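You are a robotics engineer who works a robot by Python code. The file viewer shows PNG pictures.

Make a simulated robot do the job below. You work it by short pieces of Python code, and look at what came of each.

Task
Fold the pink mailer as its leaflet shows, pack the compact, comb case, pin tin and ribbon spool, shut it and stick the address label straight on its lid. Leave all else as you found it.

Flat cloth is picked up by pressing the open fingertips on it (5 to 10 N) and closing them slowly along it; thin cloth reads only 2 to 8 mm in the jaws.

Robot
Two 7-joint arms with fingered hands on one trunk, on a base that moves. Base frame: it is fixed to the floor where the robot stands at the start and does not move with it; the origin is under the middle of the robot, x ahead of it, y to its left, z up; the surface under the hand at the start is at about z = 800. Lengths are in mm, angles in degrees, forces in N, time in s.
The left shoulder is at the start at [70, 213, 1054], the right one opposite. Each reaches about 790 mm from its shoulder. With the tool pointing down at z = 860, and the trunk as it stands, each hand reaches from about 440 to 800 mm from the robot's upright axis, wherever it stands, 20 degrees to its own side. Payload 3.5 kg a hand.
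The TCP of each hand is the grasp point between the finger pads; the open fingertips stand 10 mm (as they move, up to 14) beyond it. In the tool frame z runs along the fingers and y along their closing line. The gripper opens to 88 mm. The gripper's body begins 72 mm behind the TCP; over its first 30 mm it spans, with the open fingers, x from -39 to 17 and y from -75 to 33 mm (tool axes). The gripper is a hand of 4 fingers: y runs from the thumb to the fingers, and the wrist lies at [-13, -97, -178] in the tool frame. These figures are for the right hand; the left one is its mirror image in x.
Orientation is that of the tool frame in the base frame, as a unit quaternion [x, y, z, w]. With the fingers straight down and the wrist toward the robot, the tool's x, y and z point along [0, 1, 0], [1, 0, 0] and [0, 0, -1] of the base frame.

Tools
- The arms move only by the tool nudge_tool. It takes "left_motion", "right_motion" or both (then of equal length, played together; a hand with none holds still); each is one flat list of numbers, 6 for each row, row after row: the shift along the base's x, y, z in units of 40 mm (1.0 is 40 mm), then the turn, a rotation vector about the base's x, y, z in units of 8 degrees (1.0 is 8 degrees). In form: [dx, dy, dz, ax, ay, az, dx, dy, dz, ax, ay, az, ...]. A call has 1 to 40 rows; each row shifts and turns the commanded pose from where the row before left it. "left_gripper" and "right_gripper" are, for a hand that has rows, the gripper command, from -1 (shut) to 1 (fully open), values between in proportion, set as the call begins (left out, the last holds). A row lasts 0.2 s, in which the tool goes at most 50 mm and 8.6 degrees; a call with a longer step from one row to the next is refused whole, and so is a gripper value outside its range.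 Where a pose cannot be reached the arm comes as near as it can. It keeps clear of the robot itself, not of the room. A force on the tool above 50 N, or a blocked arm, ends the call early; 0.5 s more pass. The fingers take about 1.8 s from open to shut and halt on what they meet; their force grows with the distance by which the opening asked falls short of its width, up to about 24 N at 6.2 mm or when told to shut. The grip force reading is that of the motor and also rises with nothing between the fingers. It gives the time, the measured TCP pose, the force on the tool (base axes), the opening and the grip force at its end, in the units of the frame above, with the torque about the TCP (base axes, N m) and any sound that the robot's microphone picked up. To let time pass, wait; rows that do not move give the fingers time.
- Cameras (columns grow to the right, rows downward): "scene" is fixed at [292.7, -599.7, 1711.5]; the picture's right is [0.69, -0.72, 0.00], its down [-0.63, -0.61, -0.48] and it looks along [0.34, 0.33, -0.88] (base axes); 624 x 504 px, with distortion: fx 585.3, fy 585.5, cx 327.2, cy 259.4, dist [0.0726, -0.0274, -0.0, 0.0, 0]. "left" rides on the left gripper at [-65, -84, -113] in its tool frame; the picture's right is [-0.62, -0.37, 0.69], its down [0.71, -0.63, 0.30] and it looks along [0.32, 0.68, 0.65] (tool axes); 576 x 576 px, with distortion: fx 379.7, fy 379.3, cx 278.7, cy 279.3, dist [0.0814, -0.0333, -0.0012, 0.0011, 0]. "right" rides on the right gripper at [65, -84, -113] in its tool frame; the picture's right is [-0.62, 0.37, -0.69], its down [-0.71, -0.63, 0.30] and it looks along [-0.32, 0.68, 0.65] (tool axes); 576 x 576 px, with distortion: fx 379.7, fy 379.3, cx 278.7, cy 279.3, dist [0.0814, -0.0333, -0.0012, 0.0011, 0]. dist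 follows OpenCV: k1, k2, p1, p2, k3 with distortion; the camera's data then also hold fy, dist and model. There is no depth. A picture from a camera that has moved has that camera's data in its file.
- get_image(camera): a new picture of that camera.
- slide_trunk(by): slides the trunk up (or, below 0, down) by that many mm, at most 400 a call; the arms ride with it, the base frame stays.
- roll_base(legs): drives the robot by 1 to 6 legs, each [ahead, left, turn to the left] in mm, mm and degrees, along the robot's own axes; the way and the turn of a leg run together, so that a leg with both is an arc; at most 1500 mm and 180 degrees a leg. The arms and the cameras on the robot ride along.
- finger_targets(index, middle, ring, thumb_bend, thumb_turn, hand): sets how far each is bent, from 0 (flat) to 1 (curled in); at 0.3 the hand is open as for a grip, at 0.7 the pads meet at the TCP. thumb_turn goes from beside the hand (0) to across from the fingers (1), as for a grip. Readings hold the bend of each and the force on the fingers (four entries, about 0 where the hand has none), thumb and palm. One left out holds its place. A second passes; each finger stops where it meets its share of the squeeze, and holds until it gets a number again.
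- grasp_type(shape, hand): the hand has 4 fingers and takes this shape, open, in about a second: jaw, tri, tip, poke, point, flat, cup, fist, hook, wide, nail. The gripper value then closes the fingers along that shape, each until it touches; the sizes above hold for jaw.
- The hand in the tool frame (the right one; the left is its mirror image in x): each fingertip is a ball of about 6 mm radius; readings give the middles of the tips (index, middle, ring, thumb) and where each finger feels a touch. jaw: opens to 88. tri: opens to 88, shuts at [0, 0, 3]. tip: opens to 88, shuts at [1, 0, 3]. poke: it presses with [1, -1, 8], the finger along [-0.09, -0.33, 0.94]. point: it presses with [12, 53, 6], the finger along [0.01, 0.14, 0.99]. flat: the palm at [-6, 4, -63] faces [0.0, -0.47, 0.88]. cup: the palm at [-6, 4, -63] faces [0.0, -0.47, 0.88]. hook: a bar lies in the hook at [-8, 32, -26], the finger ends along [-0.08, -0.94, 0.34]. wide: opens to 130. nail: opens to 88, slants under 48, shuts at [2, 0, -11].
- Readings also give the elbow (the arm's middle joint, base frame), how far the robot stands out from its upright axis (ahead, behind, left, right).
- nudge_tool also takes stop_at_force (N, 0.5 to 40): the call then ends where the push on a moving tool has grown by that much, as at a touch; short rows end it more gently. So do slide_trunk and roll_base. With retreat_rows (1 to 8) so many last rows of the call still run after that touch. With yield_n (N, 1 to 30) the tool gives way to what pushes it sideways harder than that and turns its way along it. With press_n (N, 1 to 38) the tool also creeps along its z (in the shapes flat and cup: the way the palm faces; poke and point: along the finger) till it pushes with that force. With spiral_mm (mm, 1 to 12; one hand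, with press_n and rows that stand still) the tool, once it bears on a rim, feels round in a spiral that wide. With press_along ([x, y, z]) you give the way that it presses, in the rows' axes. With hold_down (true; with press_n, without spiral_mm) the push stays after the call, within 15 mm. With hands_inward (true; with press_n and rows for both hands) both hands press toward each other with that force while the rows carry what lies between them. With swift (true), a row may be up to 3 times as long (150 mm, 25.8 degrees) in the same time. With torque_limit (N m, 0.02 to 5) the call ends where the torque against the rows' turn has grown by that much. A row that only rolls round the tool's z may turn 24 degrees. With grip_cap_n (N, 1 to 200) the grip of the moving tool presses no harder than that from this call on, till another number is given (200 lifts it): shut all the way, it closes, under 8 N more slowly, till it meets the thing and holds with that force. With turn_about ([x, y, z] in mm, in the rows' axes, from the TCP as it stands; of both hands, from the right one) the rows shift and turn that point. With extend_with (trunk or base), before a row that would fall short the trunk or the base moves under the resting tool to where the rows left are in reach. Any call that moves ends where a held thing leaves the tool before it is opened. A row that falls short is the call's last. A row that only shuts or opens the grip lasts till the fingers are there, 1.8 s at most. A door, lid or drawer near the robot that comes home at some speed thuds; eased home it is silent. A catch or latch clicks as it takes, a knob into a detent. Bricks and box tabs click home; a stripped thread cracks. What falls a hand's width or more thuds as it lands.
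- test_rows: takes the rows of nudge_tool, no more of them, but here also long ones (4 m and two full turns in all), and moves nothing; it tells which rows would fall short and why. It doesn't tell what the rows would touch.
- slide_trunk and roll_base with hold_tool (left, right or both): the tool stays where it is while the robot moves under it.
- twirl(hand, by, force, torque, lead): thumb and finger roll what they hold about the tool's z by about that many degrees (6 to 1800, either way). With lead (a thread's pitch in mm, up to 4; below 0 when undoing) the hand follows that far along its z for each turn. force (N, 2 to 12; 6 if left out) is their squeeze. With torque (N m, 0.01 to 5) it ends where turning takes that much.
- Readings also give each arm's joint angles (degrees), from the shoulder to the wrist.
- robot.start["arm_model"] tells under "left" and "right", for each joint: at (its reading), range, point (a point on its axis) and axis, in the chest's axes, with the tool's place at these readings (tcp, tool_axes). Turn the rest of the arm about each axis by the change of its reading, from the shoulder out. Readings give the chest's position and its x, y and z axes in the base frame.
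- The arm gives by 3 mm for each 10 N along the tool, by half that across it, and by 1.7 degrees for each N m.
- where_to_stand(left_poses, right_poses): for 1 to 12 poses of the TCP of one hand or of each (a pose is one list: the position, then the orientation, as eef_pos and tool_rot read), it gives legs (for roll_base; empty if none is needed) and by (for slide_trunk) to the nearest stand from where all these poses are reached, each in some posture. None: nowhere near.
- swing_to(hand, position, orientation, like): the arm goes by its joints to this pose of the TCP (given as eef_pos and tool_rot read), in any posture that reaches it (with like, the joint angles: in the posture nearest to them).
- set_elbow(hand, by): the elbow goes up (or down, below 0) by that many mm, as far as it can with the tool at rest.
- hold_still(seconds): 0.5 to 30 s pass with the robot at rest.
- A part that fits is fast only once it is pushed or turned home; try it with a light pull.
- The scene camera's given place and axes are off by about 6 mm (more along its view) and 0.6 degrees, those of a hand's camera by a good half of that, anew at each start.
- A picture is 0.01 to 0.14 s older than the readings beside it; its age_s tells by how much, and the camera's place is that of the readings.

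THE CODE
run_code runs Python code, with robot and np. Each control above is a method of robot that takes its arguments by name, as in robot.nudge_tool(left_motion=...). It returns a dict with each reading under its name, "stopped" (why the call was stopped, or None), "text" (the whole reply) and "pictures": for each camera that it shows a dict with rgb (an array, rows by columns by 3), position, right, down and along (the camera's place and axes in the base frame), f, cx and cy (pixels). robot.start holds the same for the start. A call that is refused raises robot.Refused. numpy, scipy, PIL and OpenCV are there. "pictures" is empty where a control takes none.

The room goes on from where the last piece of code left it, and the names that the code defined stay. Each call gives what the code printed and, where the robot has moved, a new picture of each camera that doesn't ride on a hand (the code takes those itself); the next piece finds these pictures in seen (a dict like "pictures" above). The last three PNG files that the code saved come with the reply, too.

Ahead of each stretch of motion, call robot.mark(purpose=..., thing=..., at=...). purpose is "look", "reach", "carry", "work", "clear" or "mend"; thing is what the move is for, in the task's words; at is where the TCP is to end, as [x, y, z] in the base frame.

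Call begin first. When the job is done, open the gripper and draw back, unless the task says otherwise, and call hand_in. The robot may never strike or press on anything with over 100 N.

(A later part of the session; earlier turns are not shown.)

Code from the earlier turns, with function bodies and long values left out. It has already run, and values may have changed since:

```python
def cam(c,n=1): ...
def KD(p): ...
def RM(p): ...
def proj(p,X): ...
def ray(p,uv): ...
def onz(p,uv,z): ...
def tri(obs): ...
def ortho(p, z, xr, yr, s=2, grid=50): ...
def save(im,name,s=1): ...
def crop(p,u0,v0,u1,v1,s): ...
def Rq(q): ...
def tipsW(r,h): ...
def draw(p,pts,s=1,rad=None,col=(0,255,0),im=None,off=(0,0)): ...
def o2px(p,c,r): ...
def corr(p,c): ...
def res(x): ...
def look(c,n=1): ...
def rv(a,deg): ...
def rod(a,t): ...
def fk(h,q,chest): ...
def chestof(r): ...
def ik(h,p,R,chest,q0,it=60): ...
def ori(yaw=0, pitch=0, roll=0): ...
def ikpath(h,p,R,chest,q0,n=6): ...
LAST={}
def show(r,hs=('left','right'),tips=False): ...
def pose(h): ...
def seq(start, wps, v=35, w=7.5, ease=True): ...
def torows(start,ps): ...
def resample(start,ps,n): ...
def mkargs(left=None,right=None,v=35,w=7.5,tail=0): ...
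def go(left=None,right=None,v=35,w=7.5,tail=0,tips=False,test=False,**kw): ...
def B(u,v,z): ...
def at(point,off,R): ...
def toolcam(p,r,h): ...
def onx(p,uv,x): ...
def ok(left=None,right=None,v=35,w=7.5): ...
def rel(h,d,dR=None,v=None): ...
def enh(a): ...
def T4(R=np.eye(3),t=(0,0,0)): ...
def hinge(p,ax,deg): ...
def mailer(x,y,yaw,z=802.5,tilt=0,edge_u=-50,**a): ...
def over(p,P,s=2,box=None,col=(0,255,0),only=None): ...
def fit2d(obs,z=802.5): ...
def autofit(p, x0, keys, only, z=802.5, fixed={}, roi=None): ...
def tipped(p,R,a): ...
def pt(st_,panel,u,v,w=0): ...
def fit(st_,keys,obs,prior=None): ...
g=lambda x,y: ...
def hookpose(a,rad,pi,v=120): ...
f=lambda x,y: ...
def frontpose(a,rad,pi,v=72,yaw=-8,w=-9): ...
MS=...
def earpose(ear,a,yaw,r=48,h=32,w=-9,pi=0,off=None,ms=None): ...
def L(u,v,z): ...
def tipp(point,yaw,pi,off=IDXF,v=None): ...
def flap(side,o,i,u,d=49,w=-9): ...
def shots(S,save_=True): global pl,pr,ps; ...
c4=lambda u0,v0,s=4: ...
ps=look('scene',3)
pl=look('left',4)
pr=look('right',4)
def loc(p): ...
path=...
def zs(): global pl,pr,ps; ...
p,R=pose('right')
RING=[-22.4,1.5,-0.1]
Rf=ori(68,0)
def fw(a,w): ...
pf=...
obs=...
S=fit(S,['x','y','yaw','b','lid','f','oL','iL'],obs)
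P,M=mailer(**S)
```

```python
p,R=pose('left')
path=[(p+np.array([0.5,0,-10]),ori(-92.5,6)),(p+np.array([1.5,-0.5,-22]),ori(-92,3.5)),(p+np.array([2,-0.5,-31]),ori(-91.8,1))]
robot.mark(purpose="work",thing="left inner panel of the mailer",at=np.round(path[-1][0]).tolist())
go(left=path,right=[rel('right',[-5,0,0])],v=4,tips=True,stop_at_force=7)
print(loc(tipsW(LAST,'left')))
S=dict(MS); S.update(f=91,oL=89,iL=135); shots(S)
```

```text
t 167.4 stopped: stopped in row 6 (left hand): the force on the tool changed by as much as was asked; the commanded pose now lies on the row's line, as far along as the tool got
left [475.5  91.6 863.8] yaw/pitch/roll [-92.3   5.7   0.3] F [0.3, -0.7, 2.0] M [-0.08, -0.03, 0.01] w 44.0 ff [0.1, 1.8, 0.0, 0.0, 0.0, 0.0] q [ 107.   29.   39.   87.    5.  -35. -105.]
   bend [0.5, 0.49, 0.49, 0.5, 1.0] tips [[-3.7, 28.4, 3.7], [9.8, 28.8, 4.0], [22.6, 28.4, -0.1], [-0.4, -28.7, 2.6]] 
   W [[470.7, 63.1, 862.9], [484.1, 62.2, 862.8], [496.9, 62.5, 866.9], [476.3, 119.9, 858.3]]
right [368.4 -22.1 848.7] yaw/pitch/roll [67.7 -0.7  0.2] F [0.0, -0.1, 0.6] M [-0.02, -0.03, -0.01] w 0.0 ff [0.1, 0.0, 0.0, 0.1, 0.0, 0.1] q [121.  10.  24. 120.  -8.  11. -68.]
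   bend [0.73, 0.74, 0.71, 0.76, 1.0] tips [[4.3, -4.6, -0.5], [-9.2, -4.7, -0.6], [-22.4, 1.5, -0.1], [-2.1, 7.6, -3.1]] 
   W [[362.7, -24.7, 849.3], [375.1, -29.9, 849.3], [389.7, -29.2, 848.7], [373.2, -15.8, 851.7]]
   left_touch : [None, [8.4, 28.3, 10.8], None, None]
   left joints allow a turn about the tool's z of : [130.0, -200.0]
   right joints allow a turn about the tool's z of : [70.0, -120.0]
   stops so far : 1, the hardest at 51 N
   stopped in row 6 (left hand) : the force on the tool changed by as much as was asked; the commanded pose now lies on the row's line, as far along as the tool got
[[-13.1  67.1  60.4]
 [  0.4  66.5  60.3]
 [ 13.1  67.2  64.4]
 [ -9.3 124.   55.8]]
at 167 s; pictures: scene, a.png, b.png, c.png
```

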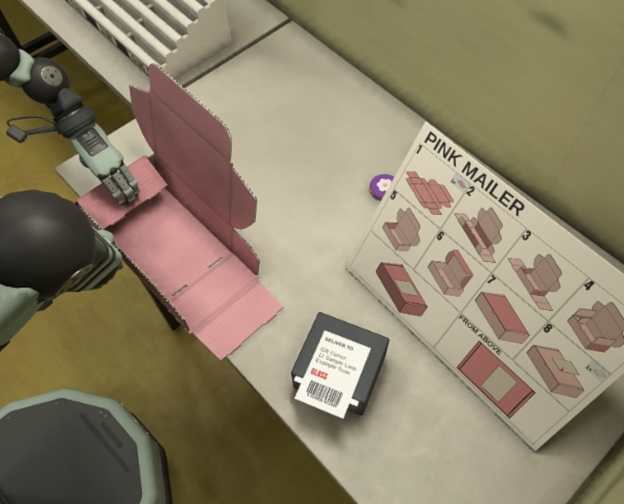

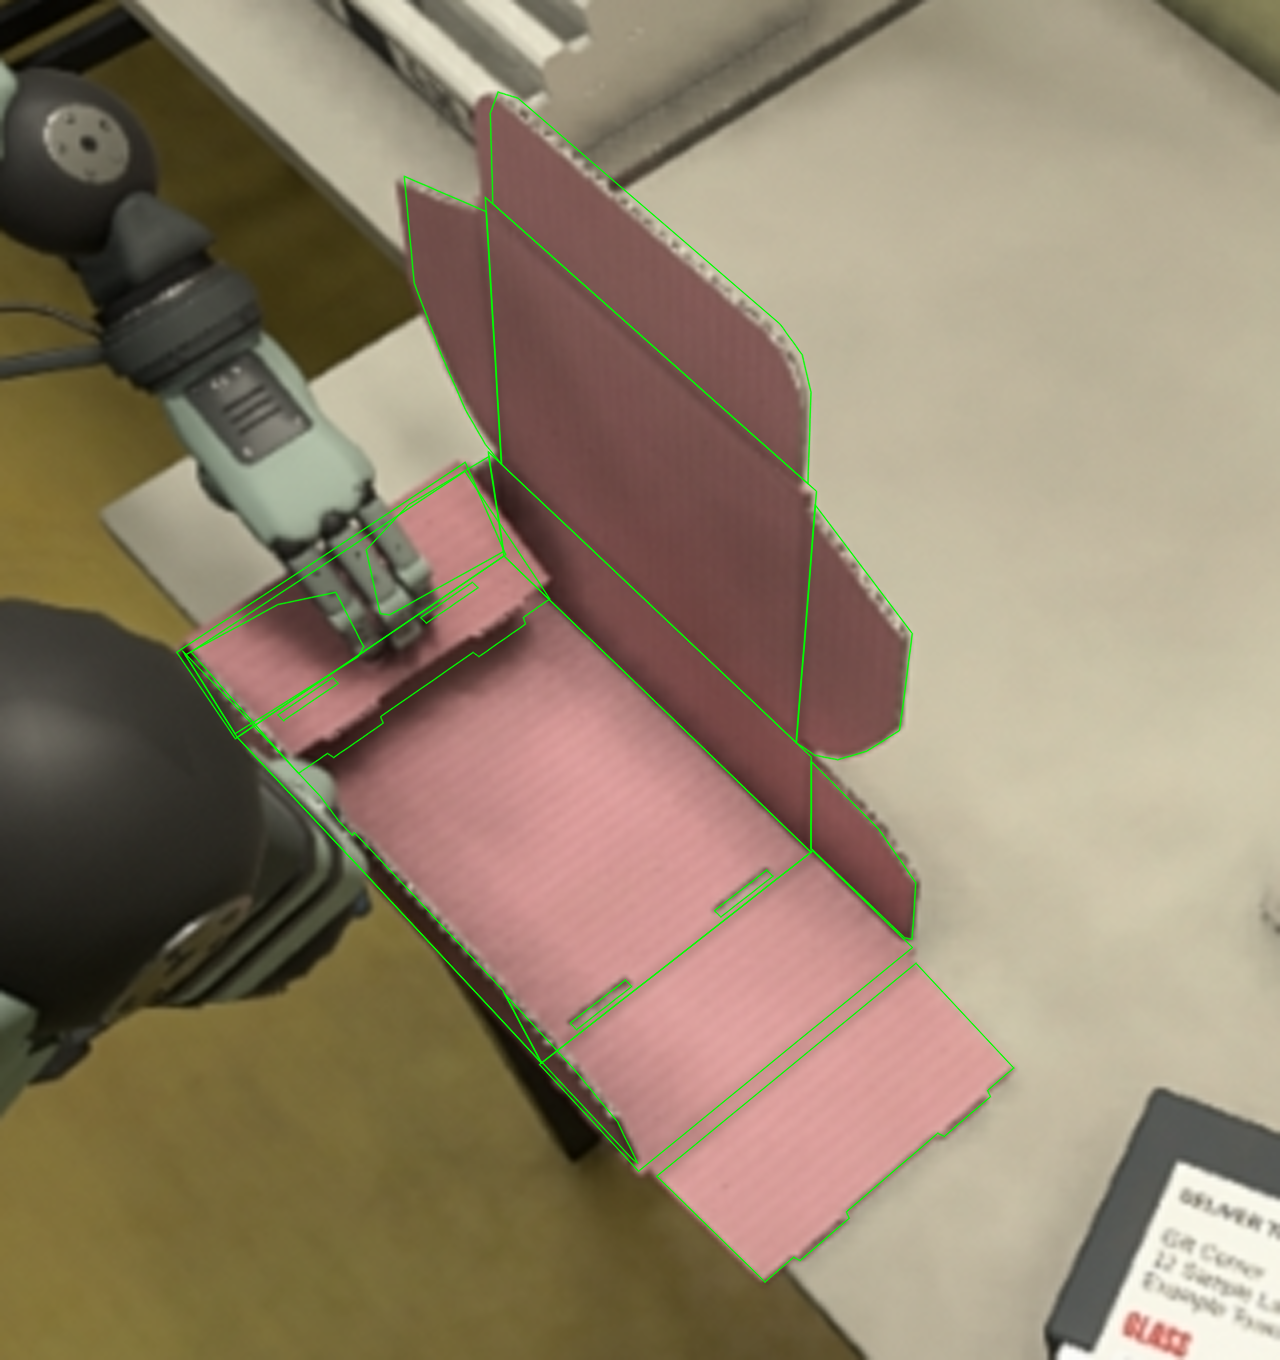

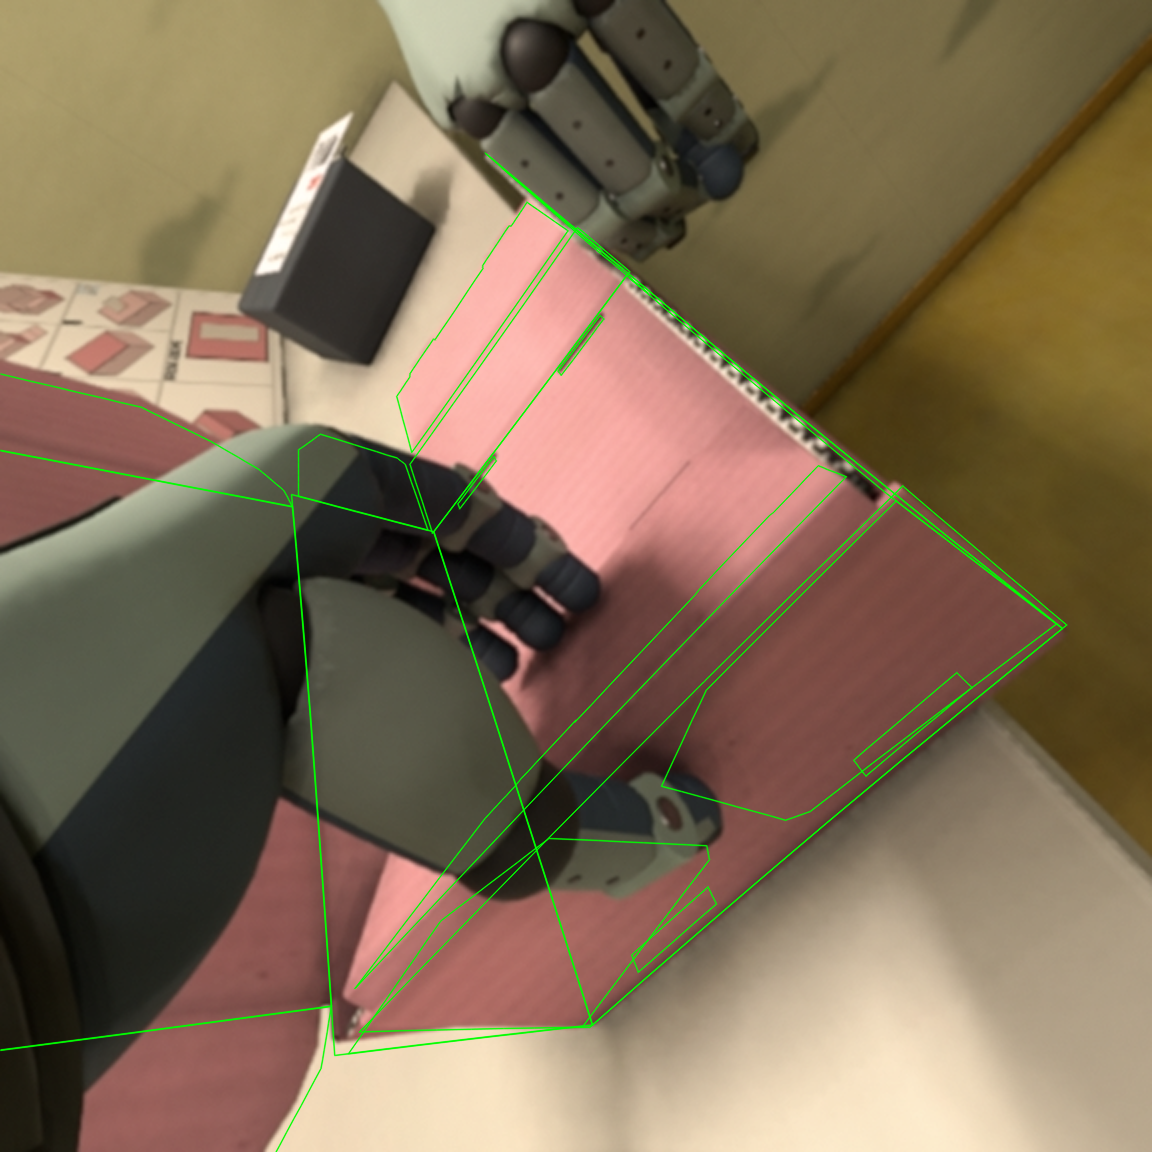

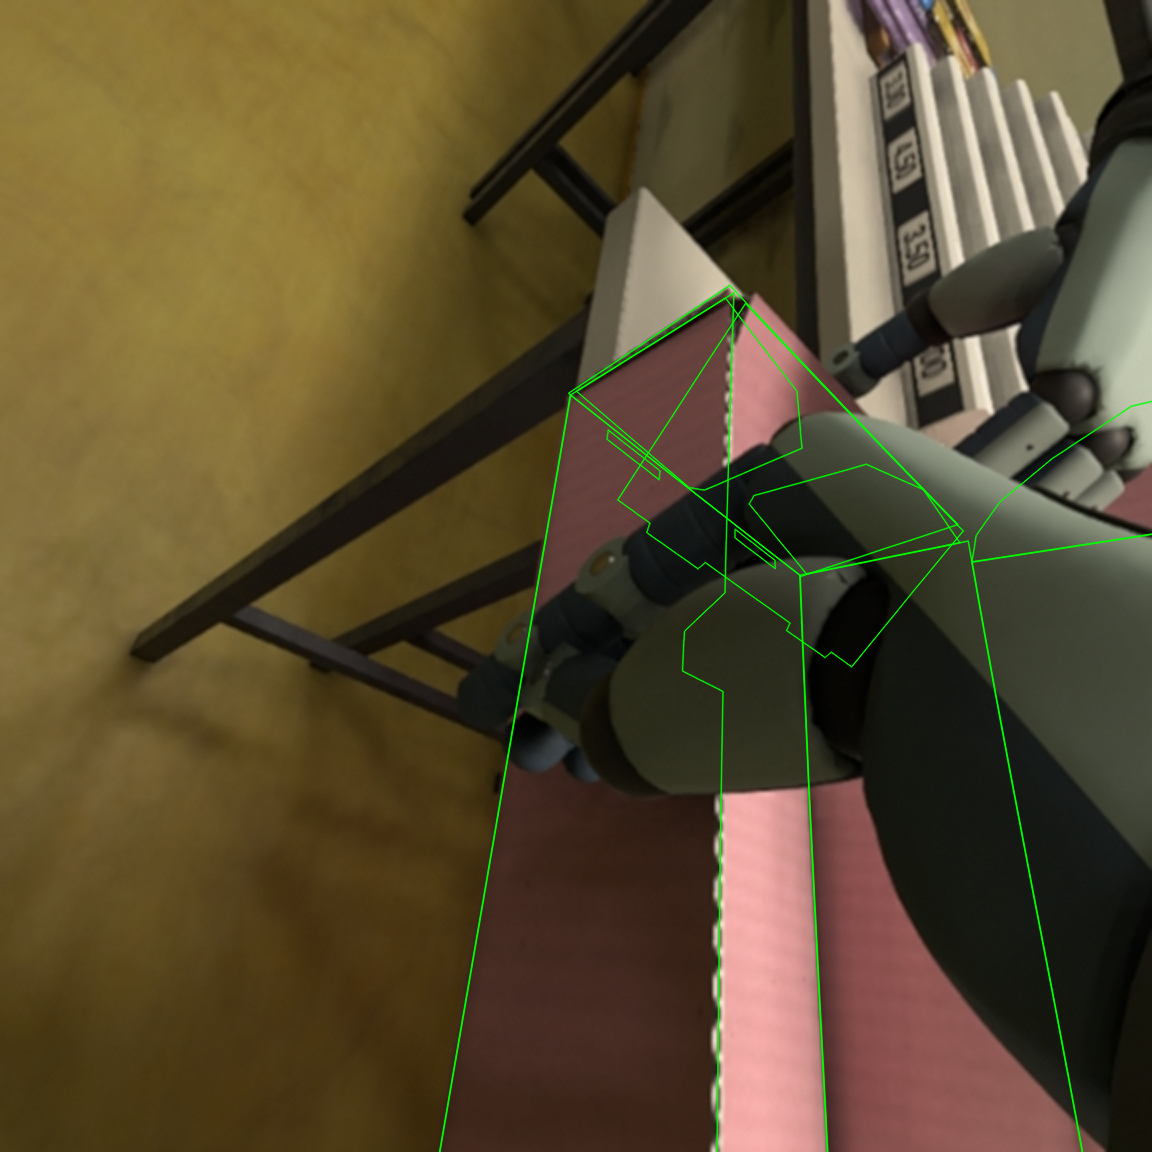

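```python
MS.update(f=91.5,b=80.5,lid=-4,feL=92,beL=92)
FW=[-9,32,2]
def lidp(b,l,u,w,pi=5,yaw=2):
    s=dict(MS); s.update(b=b,lid=l); return tipp(pt(s,'tuck',u,-35,w),yaw,pi,FW)
p,R=pose('right')
pth=[(p+np.array([-4,-3,40]),ori(62,0)),(np.array([440,-40,1030]),ori(30,3)),(np.array([520,-42,1095]),ori(10,5)),lidp(80.5,-4,346+18,-17),lidp(80.5,-4,346-22,-17)+(18,)]
pull=[lidp(83,-1,346-22,-9),lidp(86,2,346-22,-9),lidp(89,5,346-22,-9),lidp(91,7,346-22,-9)]
for x in pth+pull: print(np.round(x[0],1))
if ok(right=pth+pull,v=40):
    robot.mark(purpose="mend",thing="back wall of the mailer",at=np.round(pull[-1][0]).tolist())
    go(right=pth,v=40,tips=True,right_gripper=-0.2)
    S=dict(MS); S.update(oL=89,iL=120); shots(S)
```

```text
[364.4 -25.1 888.7]
[ 440  -40 1030]
[ 520  -42 1095]
[ 601.8  -36.2 1080.7]
[ 592.4  -35.9 1041.8]
[ 564.7  -35.1 1048.2]
[ 542.3  -34.4 1051.1]
[ 519.7  -33.7 1051.9]
[ 504.6  -33.2 1051.2]
t 171.2 stopped: None
left [475.2  92.5 862.1] yaw/pitch/roll [-92.3   4.6  -0.1] F [-0.8, -1.1, 1.9] M [-0.08, 0.02, 0.03] w 44.3 ff [0.0, 1.6, 0.0, 0.1, 0.2, 0.0] q [ 108.   29.   39.   87.    6.  -35. -105.]
   bend [0.5, 0.5, 0.49, 0.5, 1.0] tips [[-3.7, 28.4, 3.7], [9.2, 28.3, 2.7], [22.6, 28.4, -0.1], [-0.4, -28.7, 2.6]] 
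   W [[470.4, 64.1, 860.7], [483.3, 63.7, 861.7], [496.7, 63.3, 864.4], [475.9, 120.9, 857.2]]
right [ 596.5  -35.4 1051.1] yaw/pitch/roll [ 1.9  6.5 -0.1] F [3.1, -0.6, 10.2] M [-0.09, -0.36, 0.16] w 31.1 ff [0.0, 13.4, 13.2, 0.0, 0.0, 0.0] q [139.  -7.  28.  84.  27. -10.   3.]
   bend [0.52, 0.52, 0.33, 0.6, 1.0] tips [[6.6, 26.0, 2.9], [-10.3, 26.8, 2.3], [-24.7, 47.3, -2.1], [-1.4, -20.3, 2.2]] 
   W [[622.4, -27.9, 1051.1], [623.7, -44.8, 1051.9], [644.1, -58.5, 1058.6], [576.6, -37.5, 1046.6]]
   left_touch : [None, [8.7, 28.3, 10.5], None, None]
   right_touch : [None, [-11.2, 43.0, -3.8], [-24.4, 45.8, -5.9], None]
   right joints allow a turn about the tool's z of : [20.0, -100.0]
   stops so far : 1, the hardest at 51 N
at 171 s; pictures: scene, a.png, b.png, c.png
```

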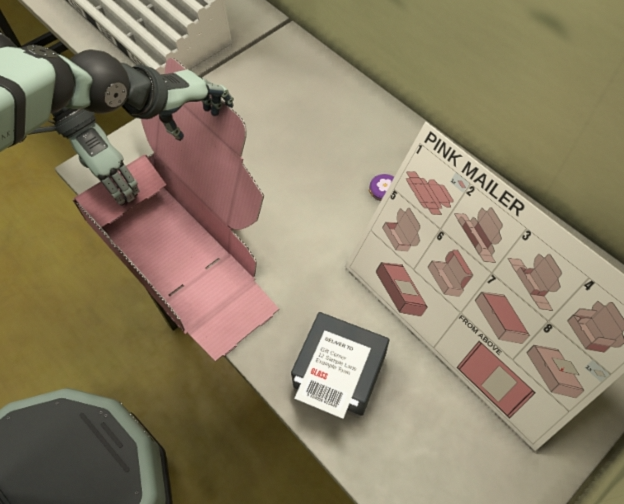

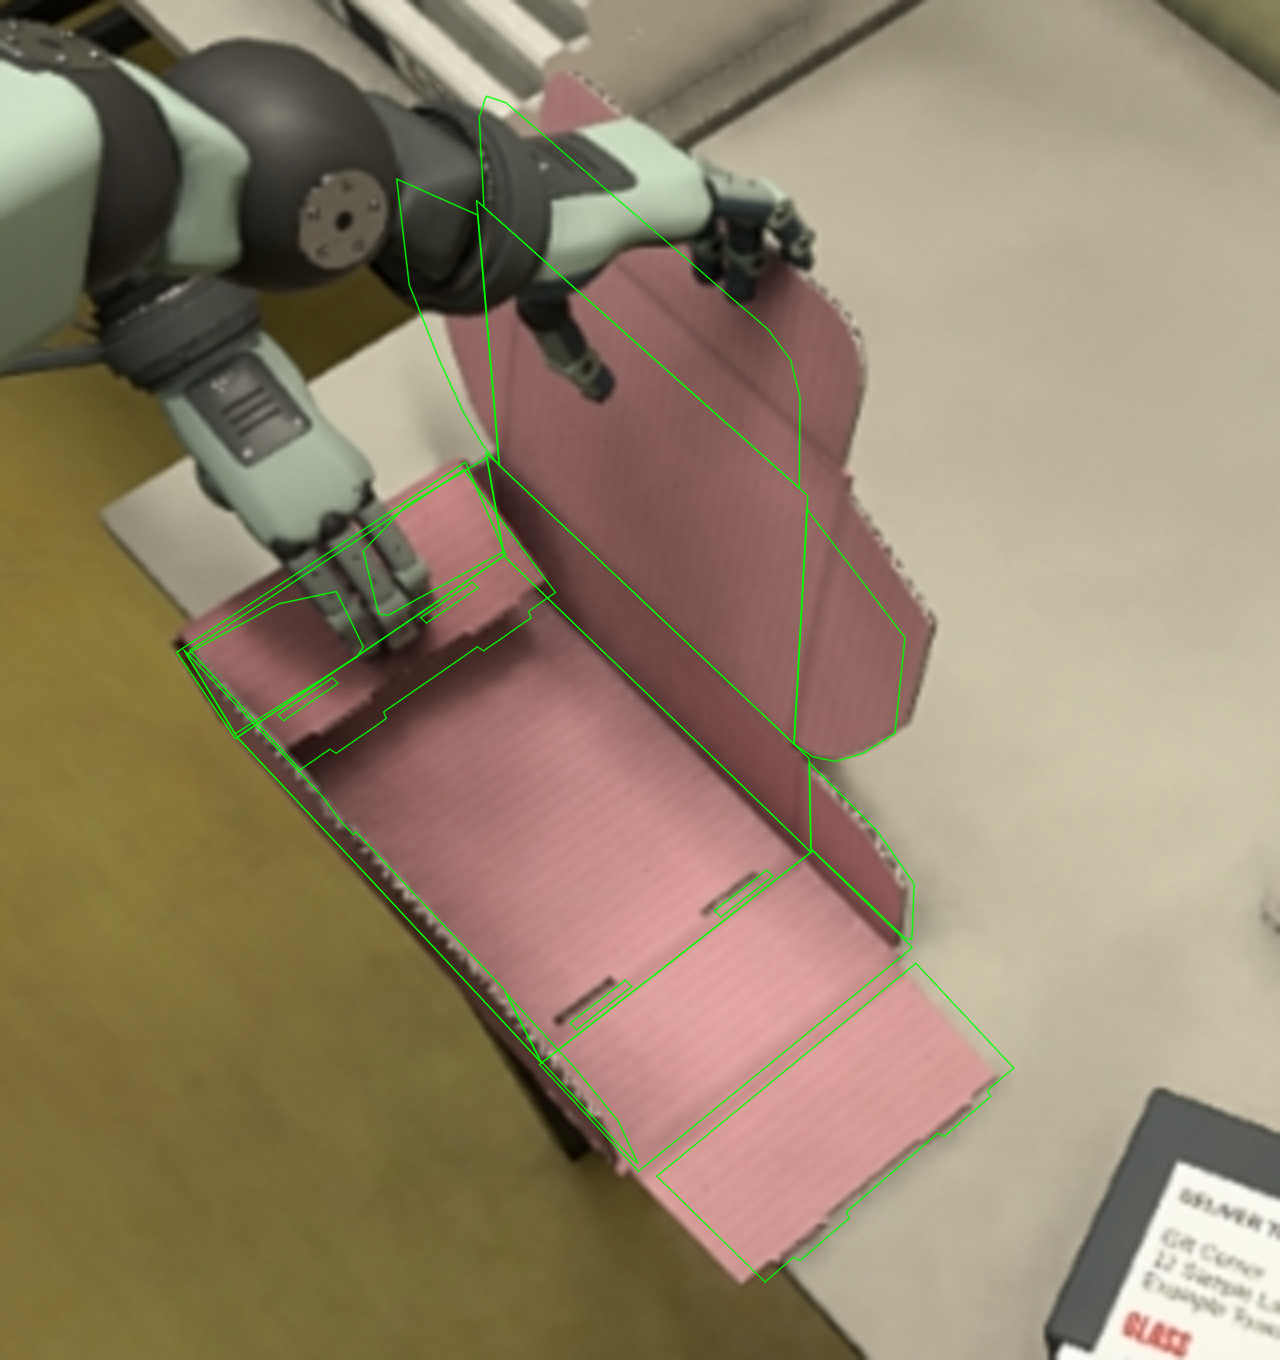

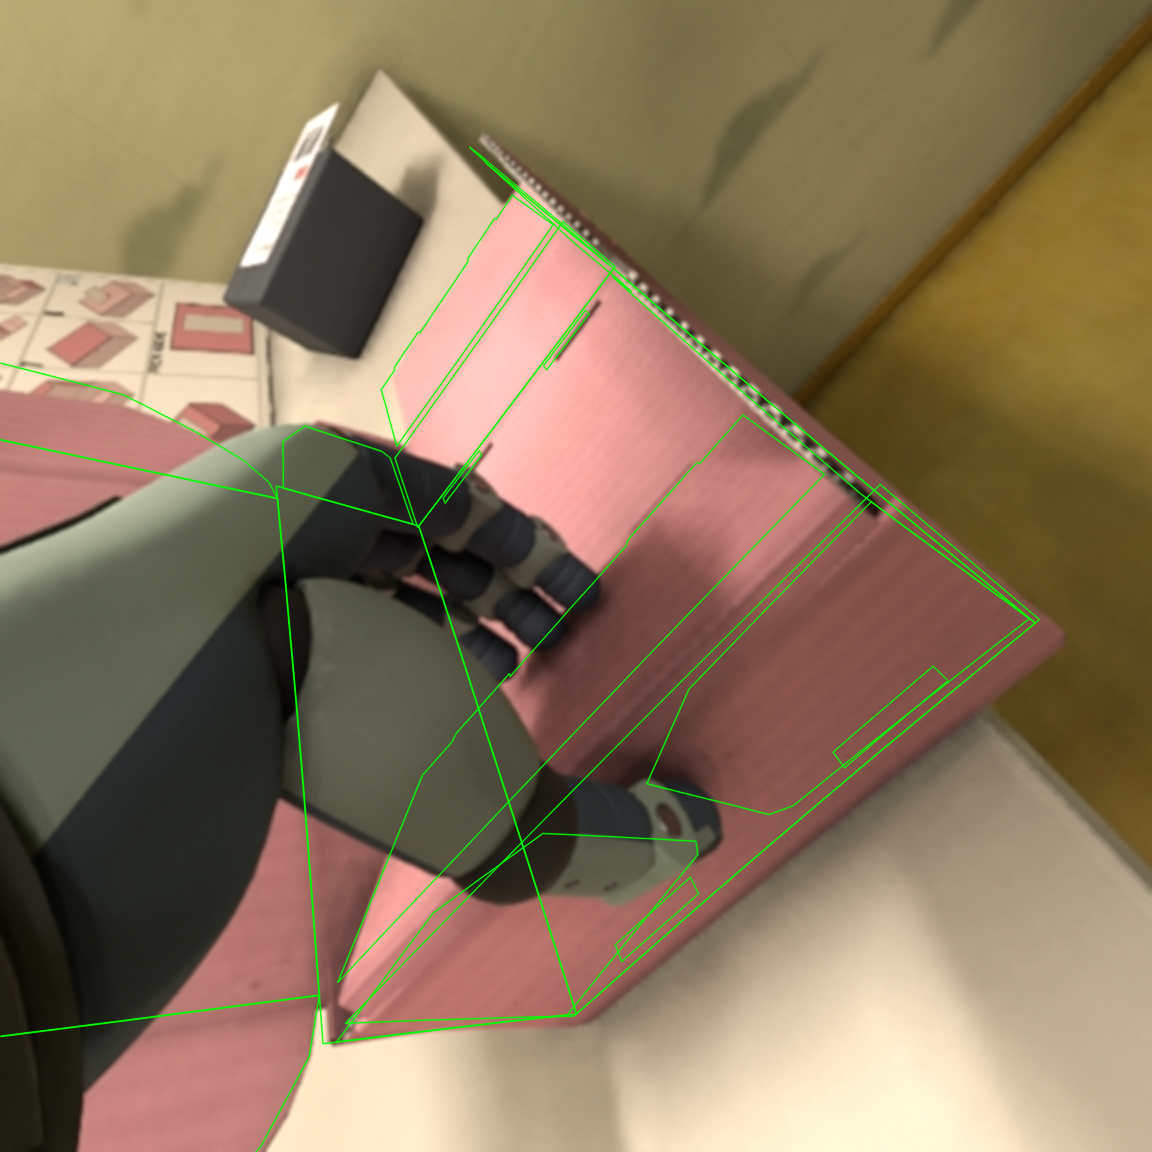

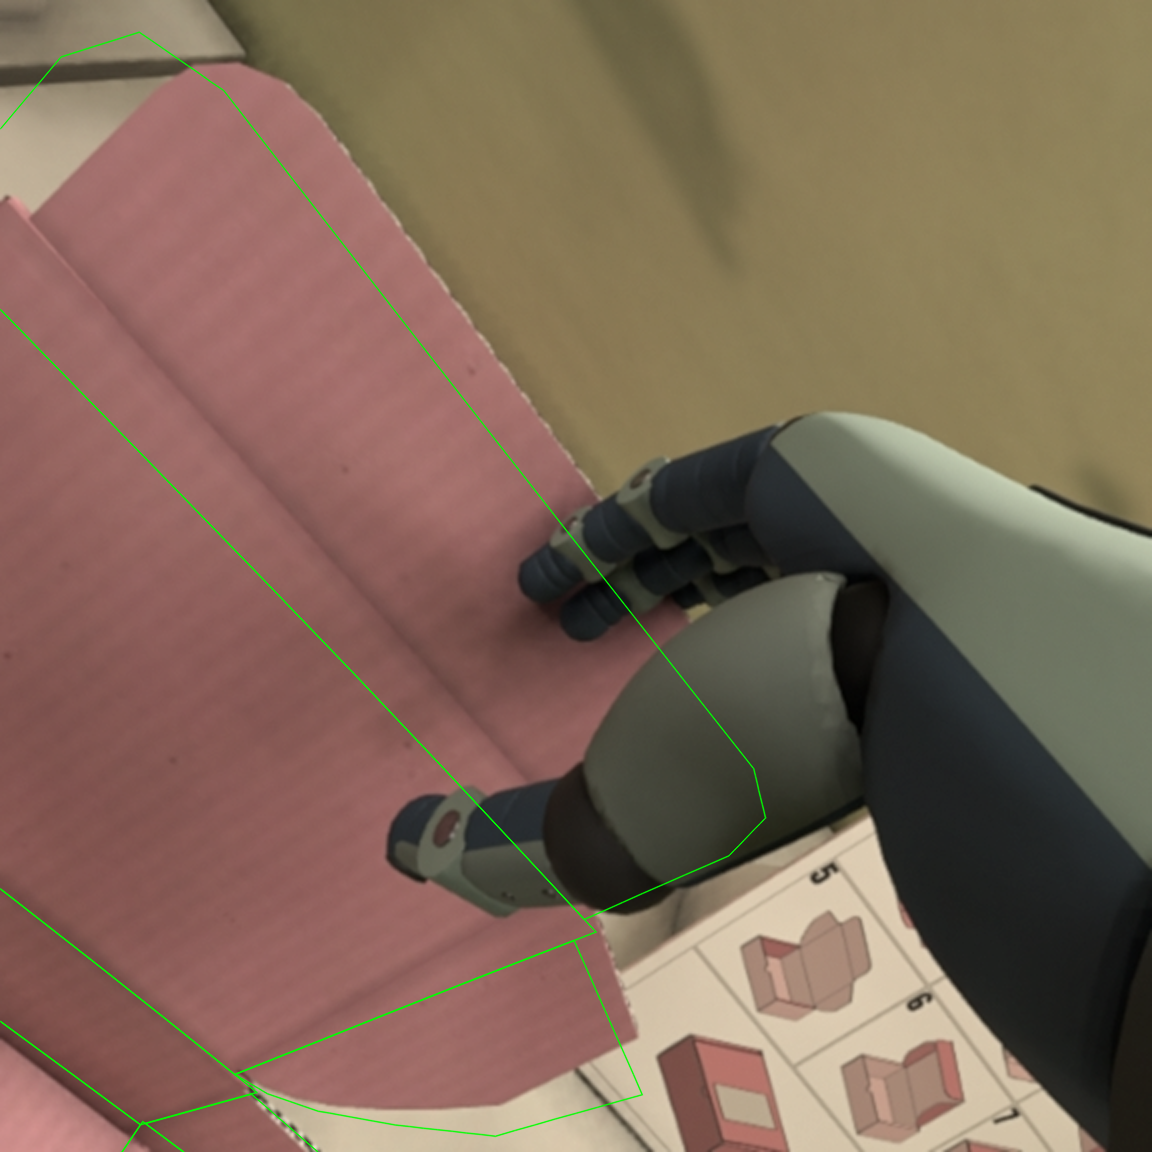

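```python
robot.mark(purpose="mend",thing="lid of the mailer",at=[596,-35,1048])
show(robot.finger_targets(ring=0.17,hand='right'),tips=True)
S=dict(MS); S.update(oL=89,iL=120,lid=-12); shots(S)
```

```text
t 172.8 stopped: None
left [473.8  93.6 863.1] yaw/pitch/roll [-92.3   4.6  -0. ] F [0.5, 0.3, 1.8] M [-0.02, -0.01, -0.04] w 41.4 ff [0.8, 1.5, 0.0, 0.0, 1.4, 0.1] q [ 108.   29.   39.   88.    6.  -35. -105.]
   bend [0.52, 0.51, 0.57, 0.51, 1.0] tips [[-4.8, 24.4, 3.2], [9.3, 27.0, 2.7], [23.5, 20.9, 0.0], [-0.4, -28.0, 3.2]] 
   W [[468.0, 69.2, 861.9], [482.0, 66.1, 862.6], [496.4, 71.8, 864.8], [474.5, 121.2, 857.7]]
right [ 593.5  -35.8 1043.7] yaw/pitch/roll [ 2.1  5.4 -0. ] F [-0.4, -0.8, 1.9] M [-0.06, -0.1, 0.0] w 49.5 ff [0.0, 1.5, 2.5, 0.0, 0.0, 0.1] q [138.  -7.  28.  84.  26. -11.   3.]
   bend [0.46, 0.28, 0.16, 0.58, 0.99] tips [[5.0, 31.6, 4.2], [-6.9, 53.8, 2.7], [-25.9, 67.2, -9.7], [-0.3, -33.4, 3.1]] 
   W [[625.2, -29.6, 1042.5], [647.5, -40.7, 1046.1], [660.4, -59.2, 1059.7], [560.6, -37.3, 1037.5]]
   left_mean force : [0.47, 0.11, 1.71]
   left_touch : [[-4.8, 23.1, 8.0], [5.6, 25.8, 10.0], None, [0.0, -23.3, 2.9]]
   right_mean force : [-0.29, -0.6, 1.34]
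   right_touch : [None, [-9.0, 59.5, 3.4], [-26.1, 65.2, -6.1], None]
   stops so far : 1, the hardest at 51 N
at 173 s; pictures: scene, a.png, b.png, c.png
```

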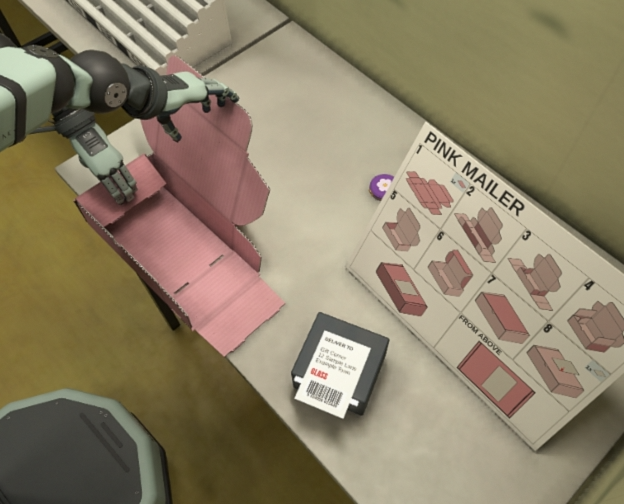

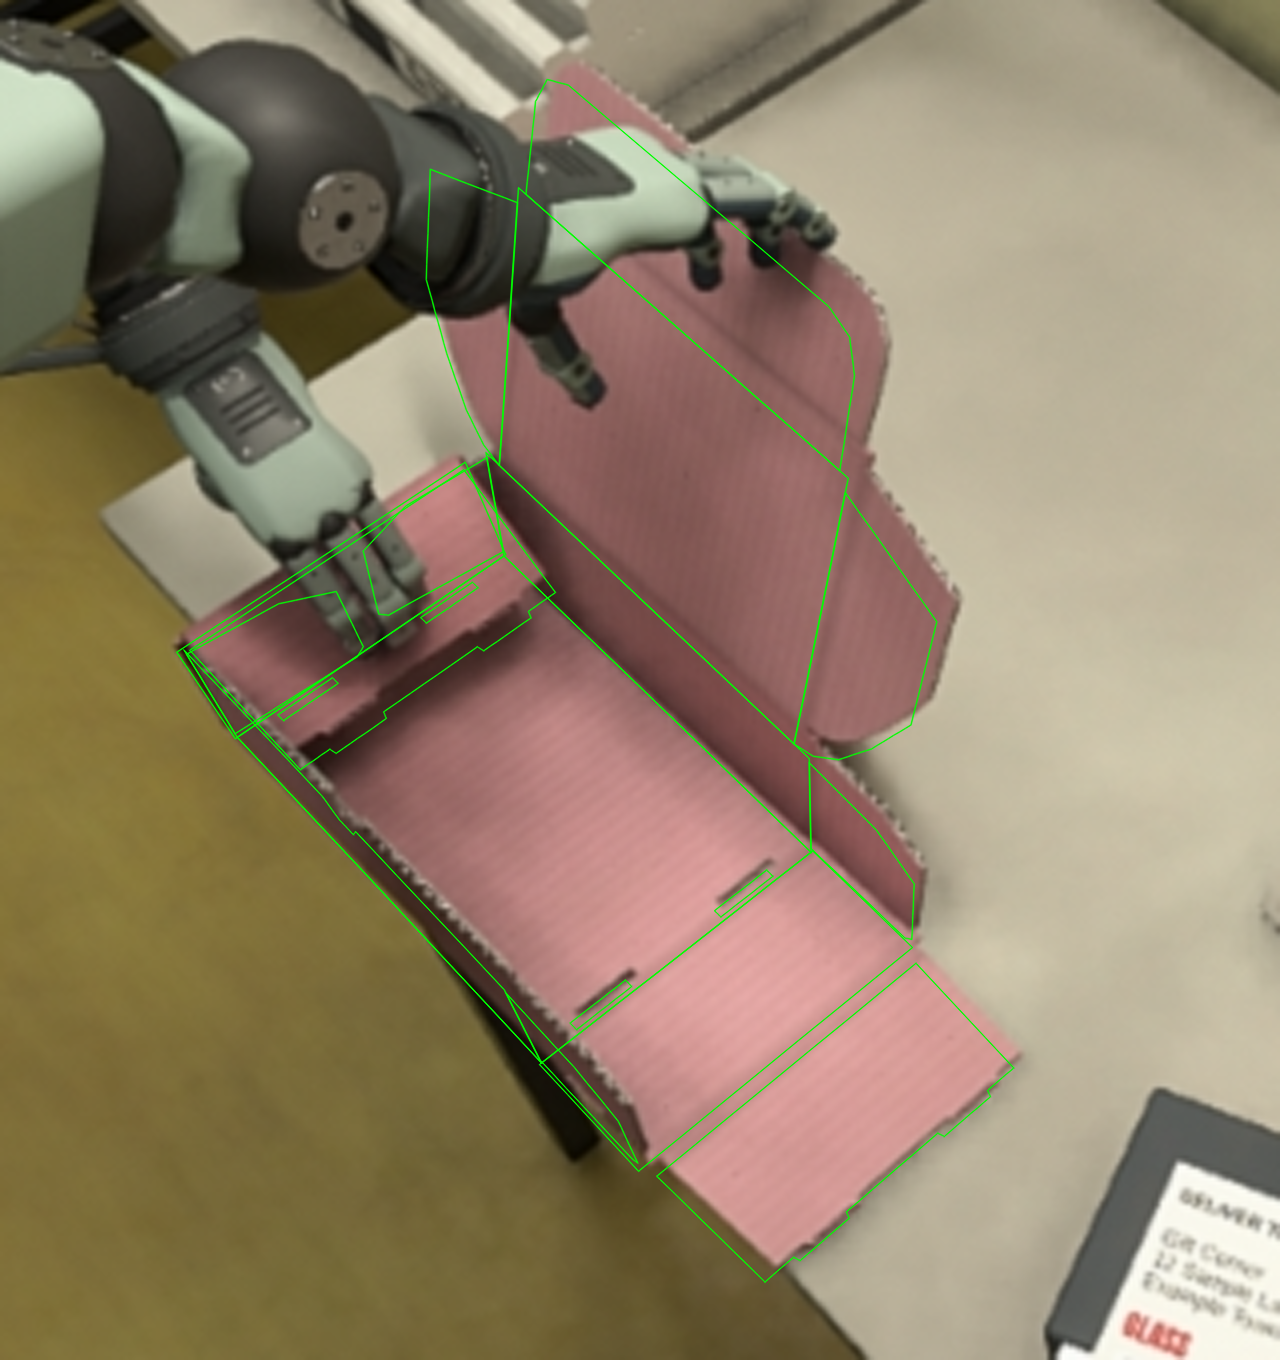

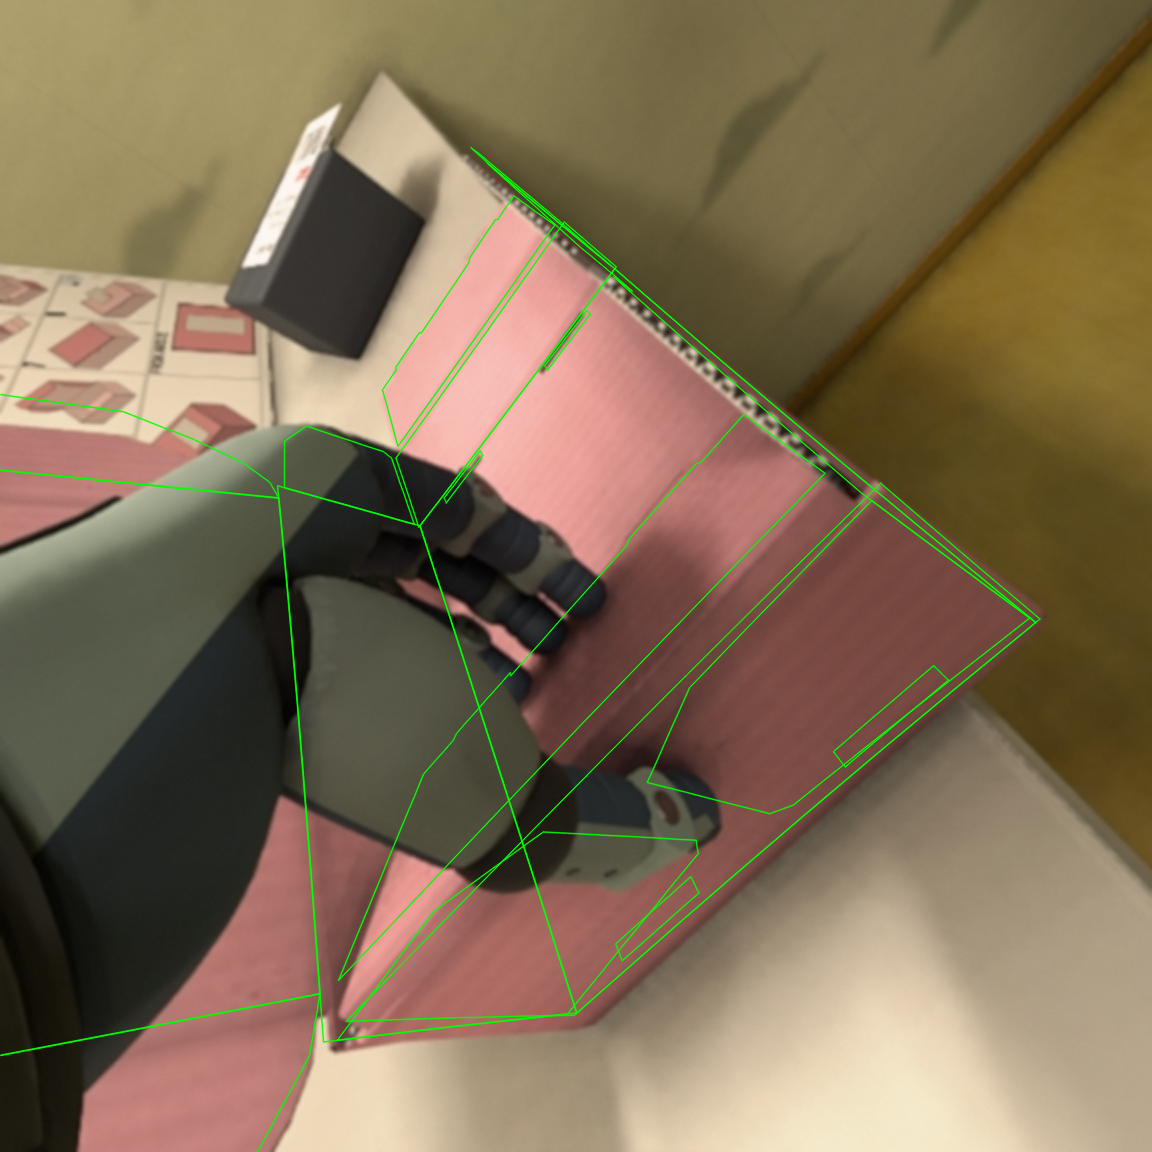

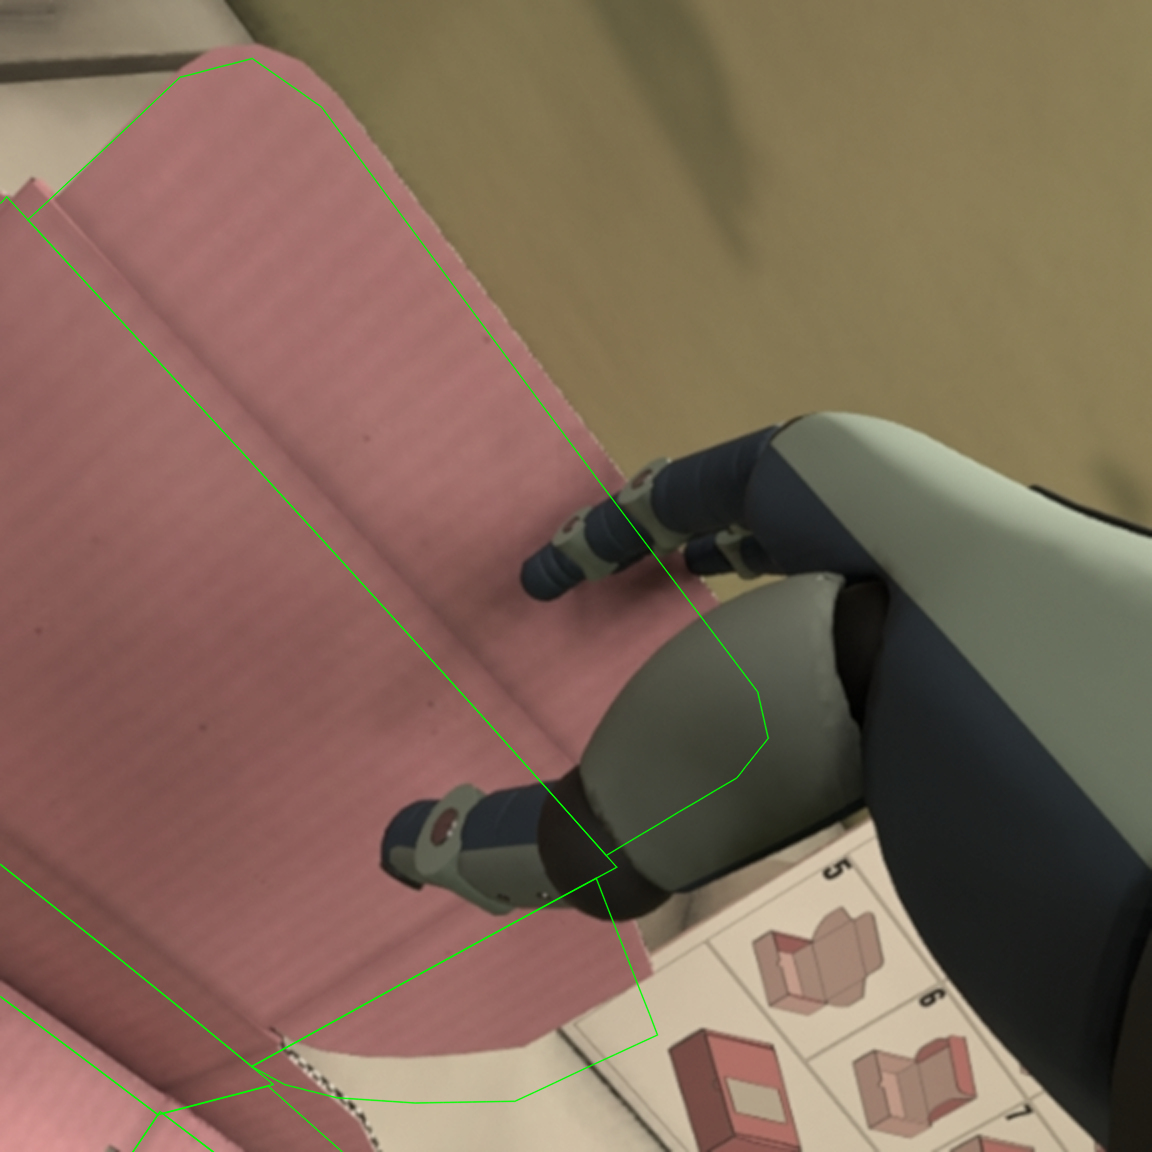

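```python
tg=rel('right',[8,0,42])
robot.mark(purpose="mend",thing="lid of the mailer",at=np.round(tg[0]).tolist())
go(right=[tg],v=14,tips=True,right_gripper=0.35,tail=1)
S=dict(MS); S.update(oL=89,iL=120,lid=-8); shots(S)
```

```text
t 174.2 stopped: None
left [473.9  93.6 862.7] yaw/pitch/roll [-92.3   4.6  -0. ] F [-0.5, -0.1, 0.5] M [-0.07, 0.01, 0.03] w 42.2 ff [0.2, 0.7, 0.0, 0.0, 0.5, 0.0] q [ 108.   29.   39.   88.    6.  -35. -105.]
   bend [0.52, 0.51, 0.57, 0.5, 1.0] tips [[-5.3, 26.4, 2.7], [9.3, 27.0, 2.7], [23.5, 20.9, 0.0], [0.0, -29.0, 3.1]] 
   W [[467.5, 67.3, 862.1], [482.1, 66.1, 862.2], [496.5, 71.8, 864.4], [475.0, 122.2, 857.3]]
right [ 602.2  -35.2 1084.5] yaw/pitch/roll [2.1 5.2 0.1] F [0.9, -0.3, -0.2] M [0.0, 0.02, -0.01] w 97.8 ff [0.0, 0.0, 0.0, 0.1, 0.0, 0.1] q [141.  -7.  28.  79.  27. -18.   1.]
   bend [0.31, 0.18, 0.12, 0.24, 0.98] tips [[5.6, 49.3, 2.2], [-9.1, 67.2, -7.7], [-22.9, 71.0, -13.7], [-0.3, -50.6, 0.5]] 
   W [[651.3, -27.8, 1086.8], [668.7, -41.9, 1098.2], [672.5, -55.5, 1104.5], [551.9, -37.4, 1079.4]]
   left_touch : [None, [6.2, 26.2, 9.6], None, [-0.1, -23.2, 3.2]]
   right joints allow a turn about the tool's z of : [20.0, -90.0]
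   stops so far : 1, the hardest at 51 N
at 175 s; pictures: scene, a.png, b.png, c.png
```

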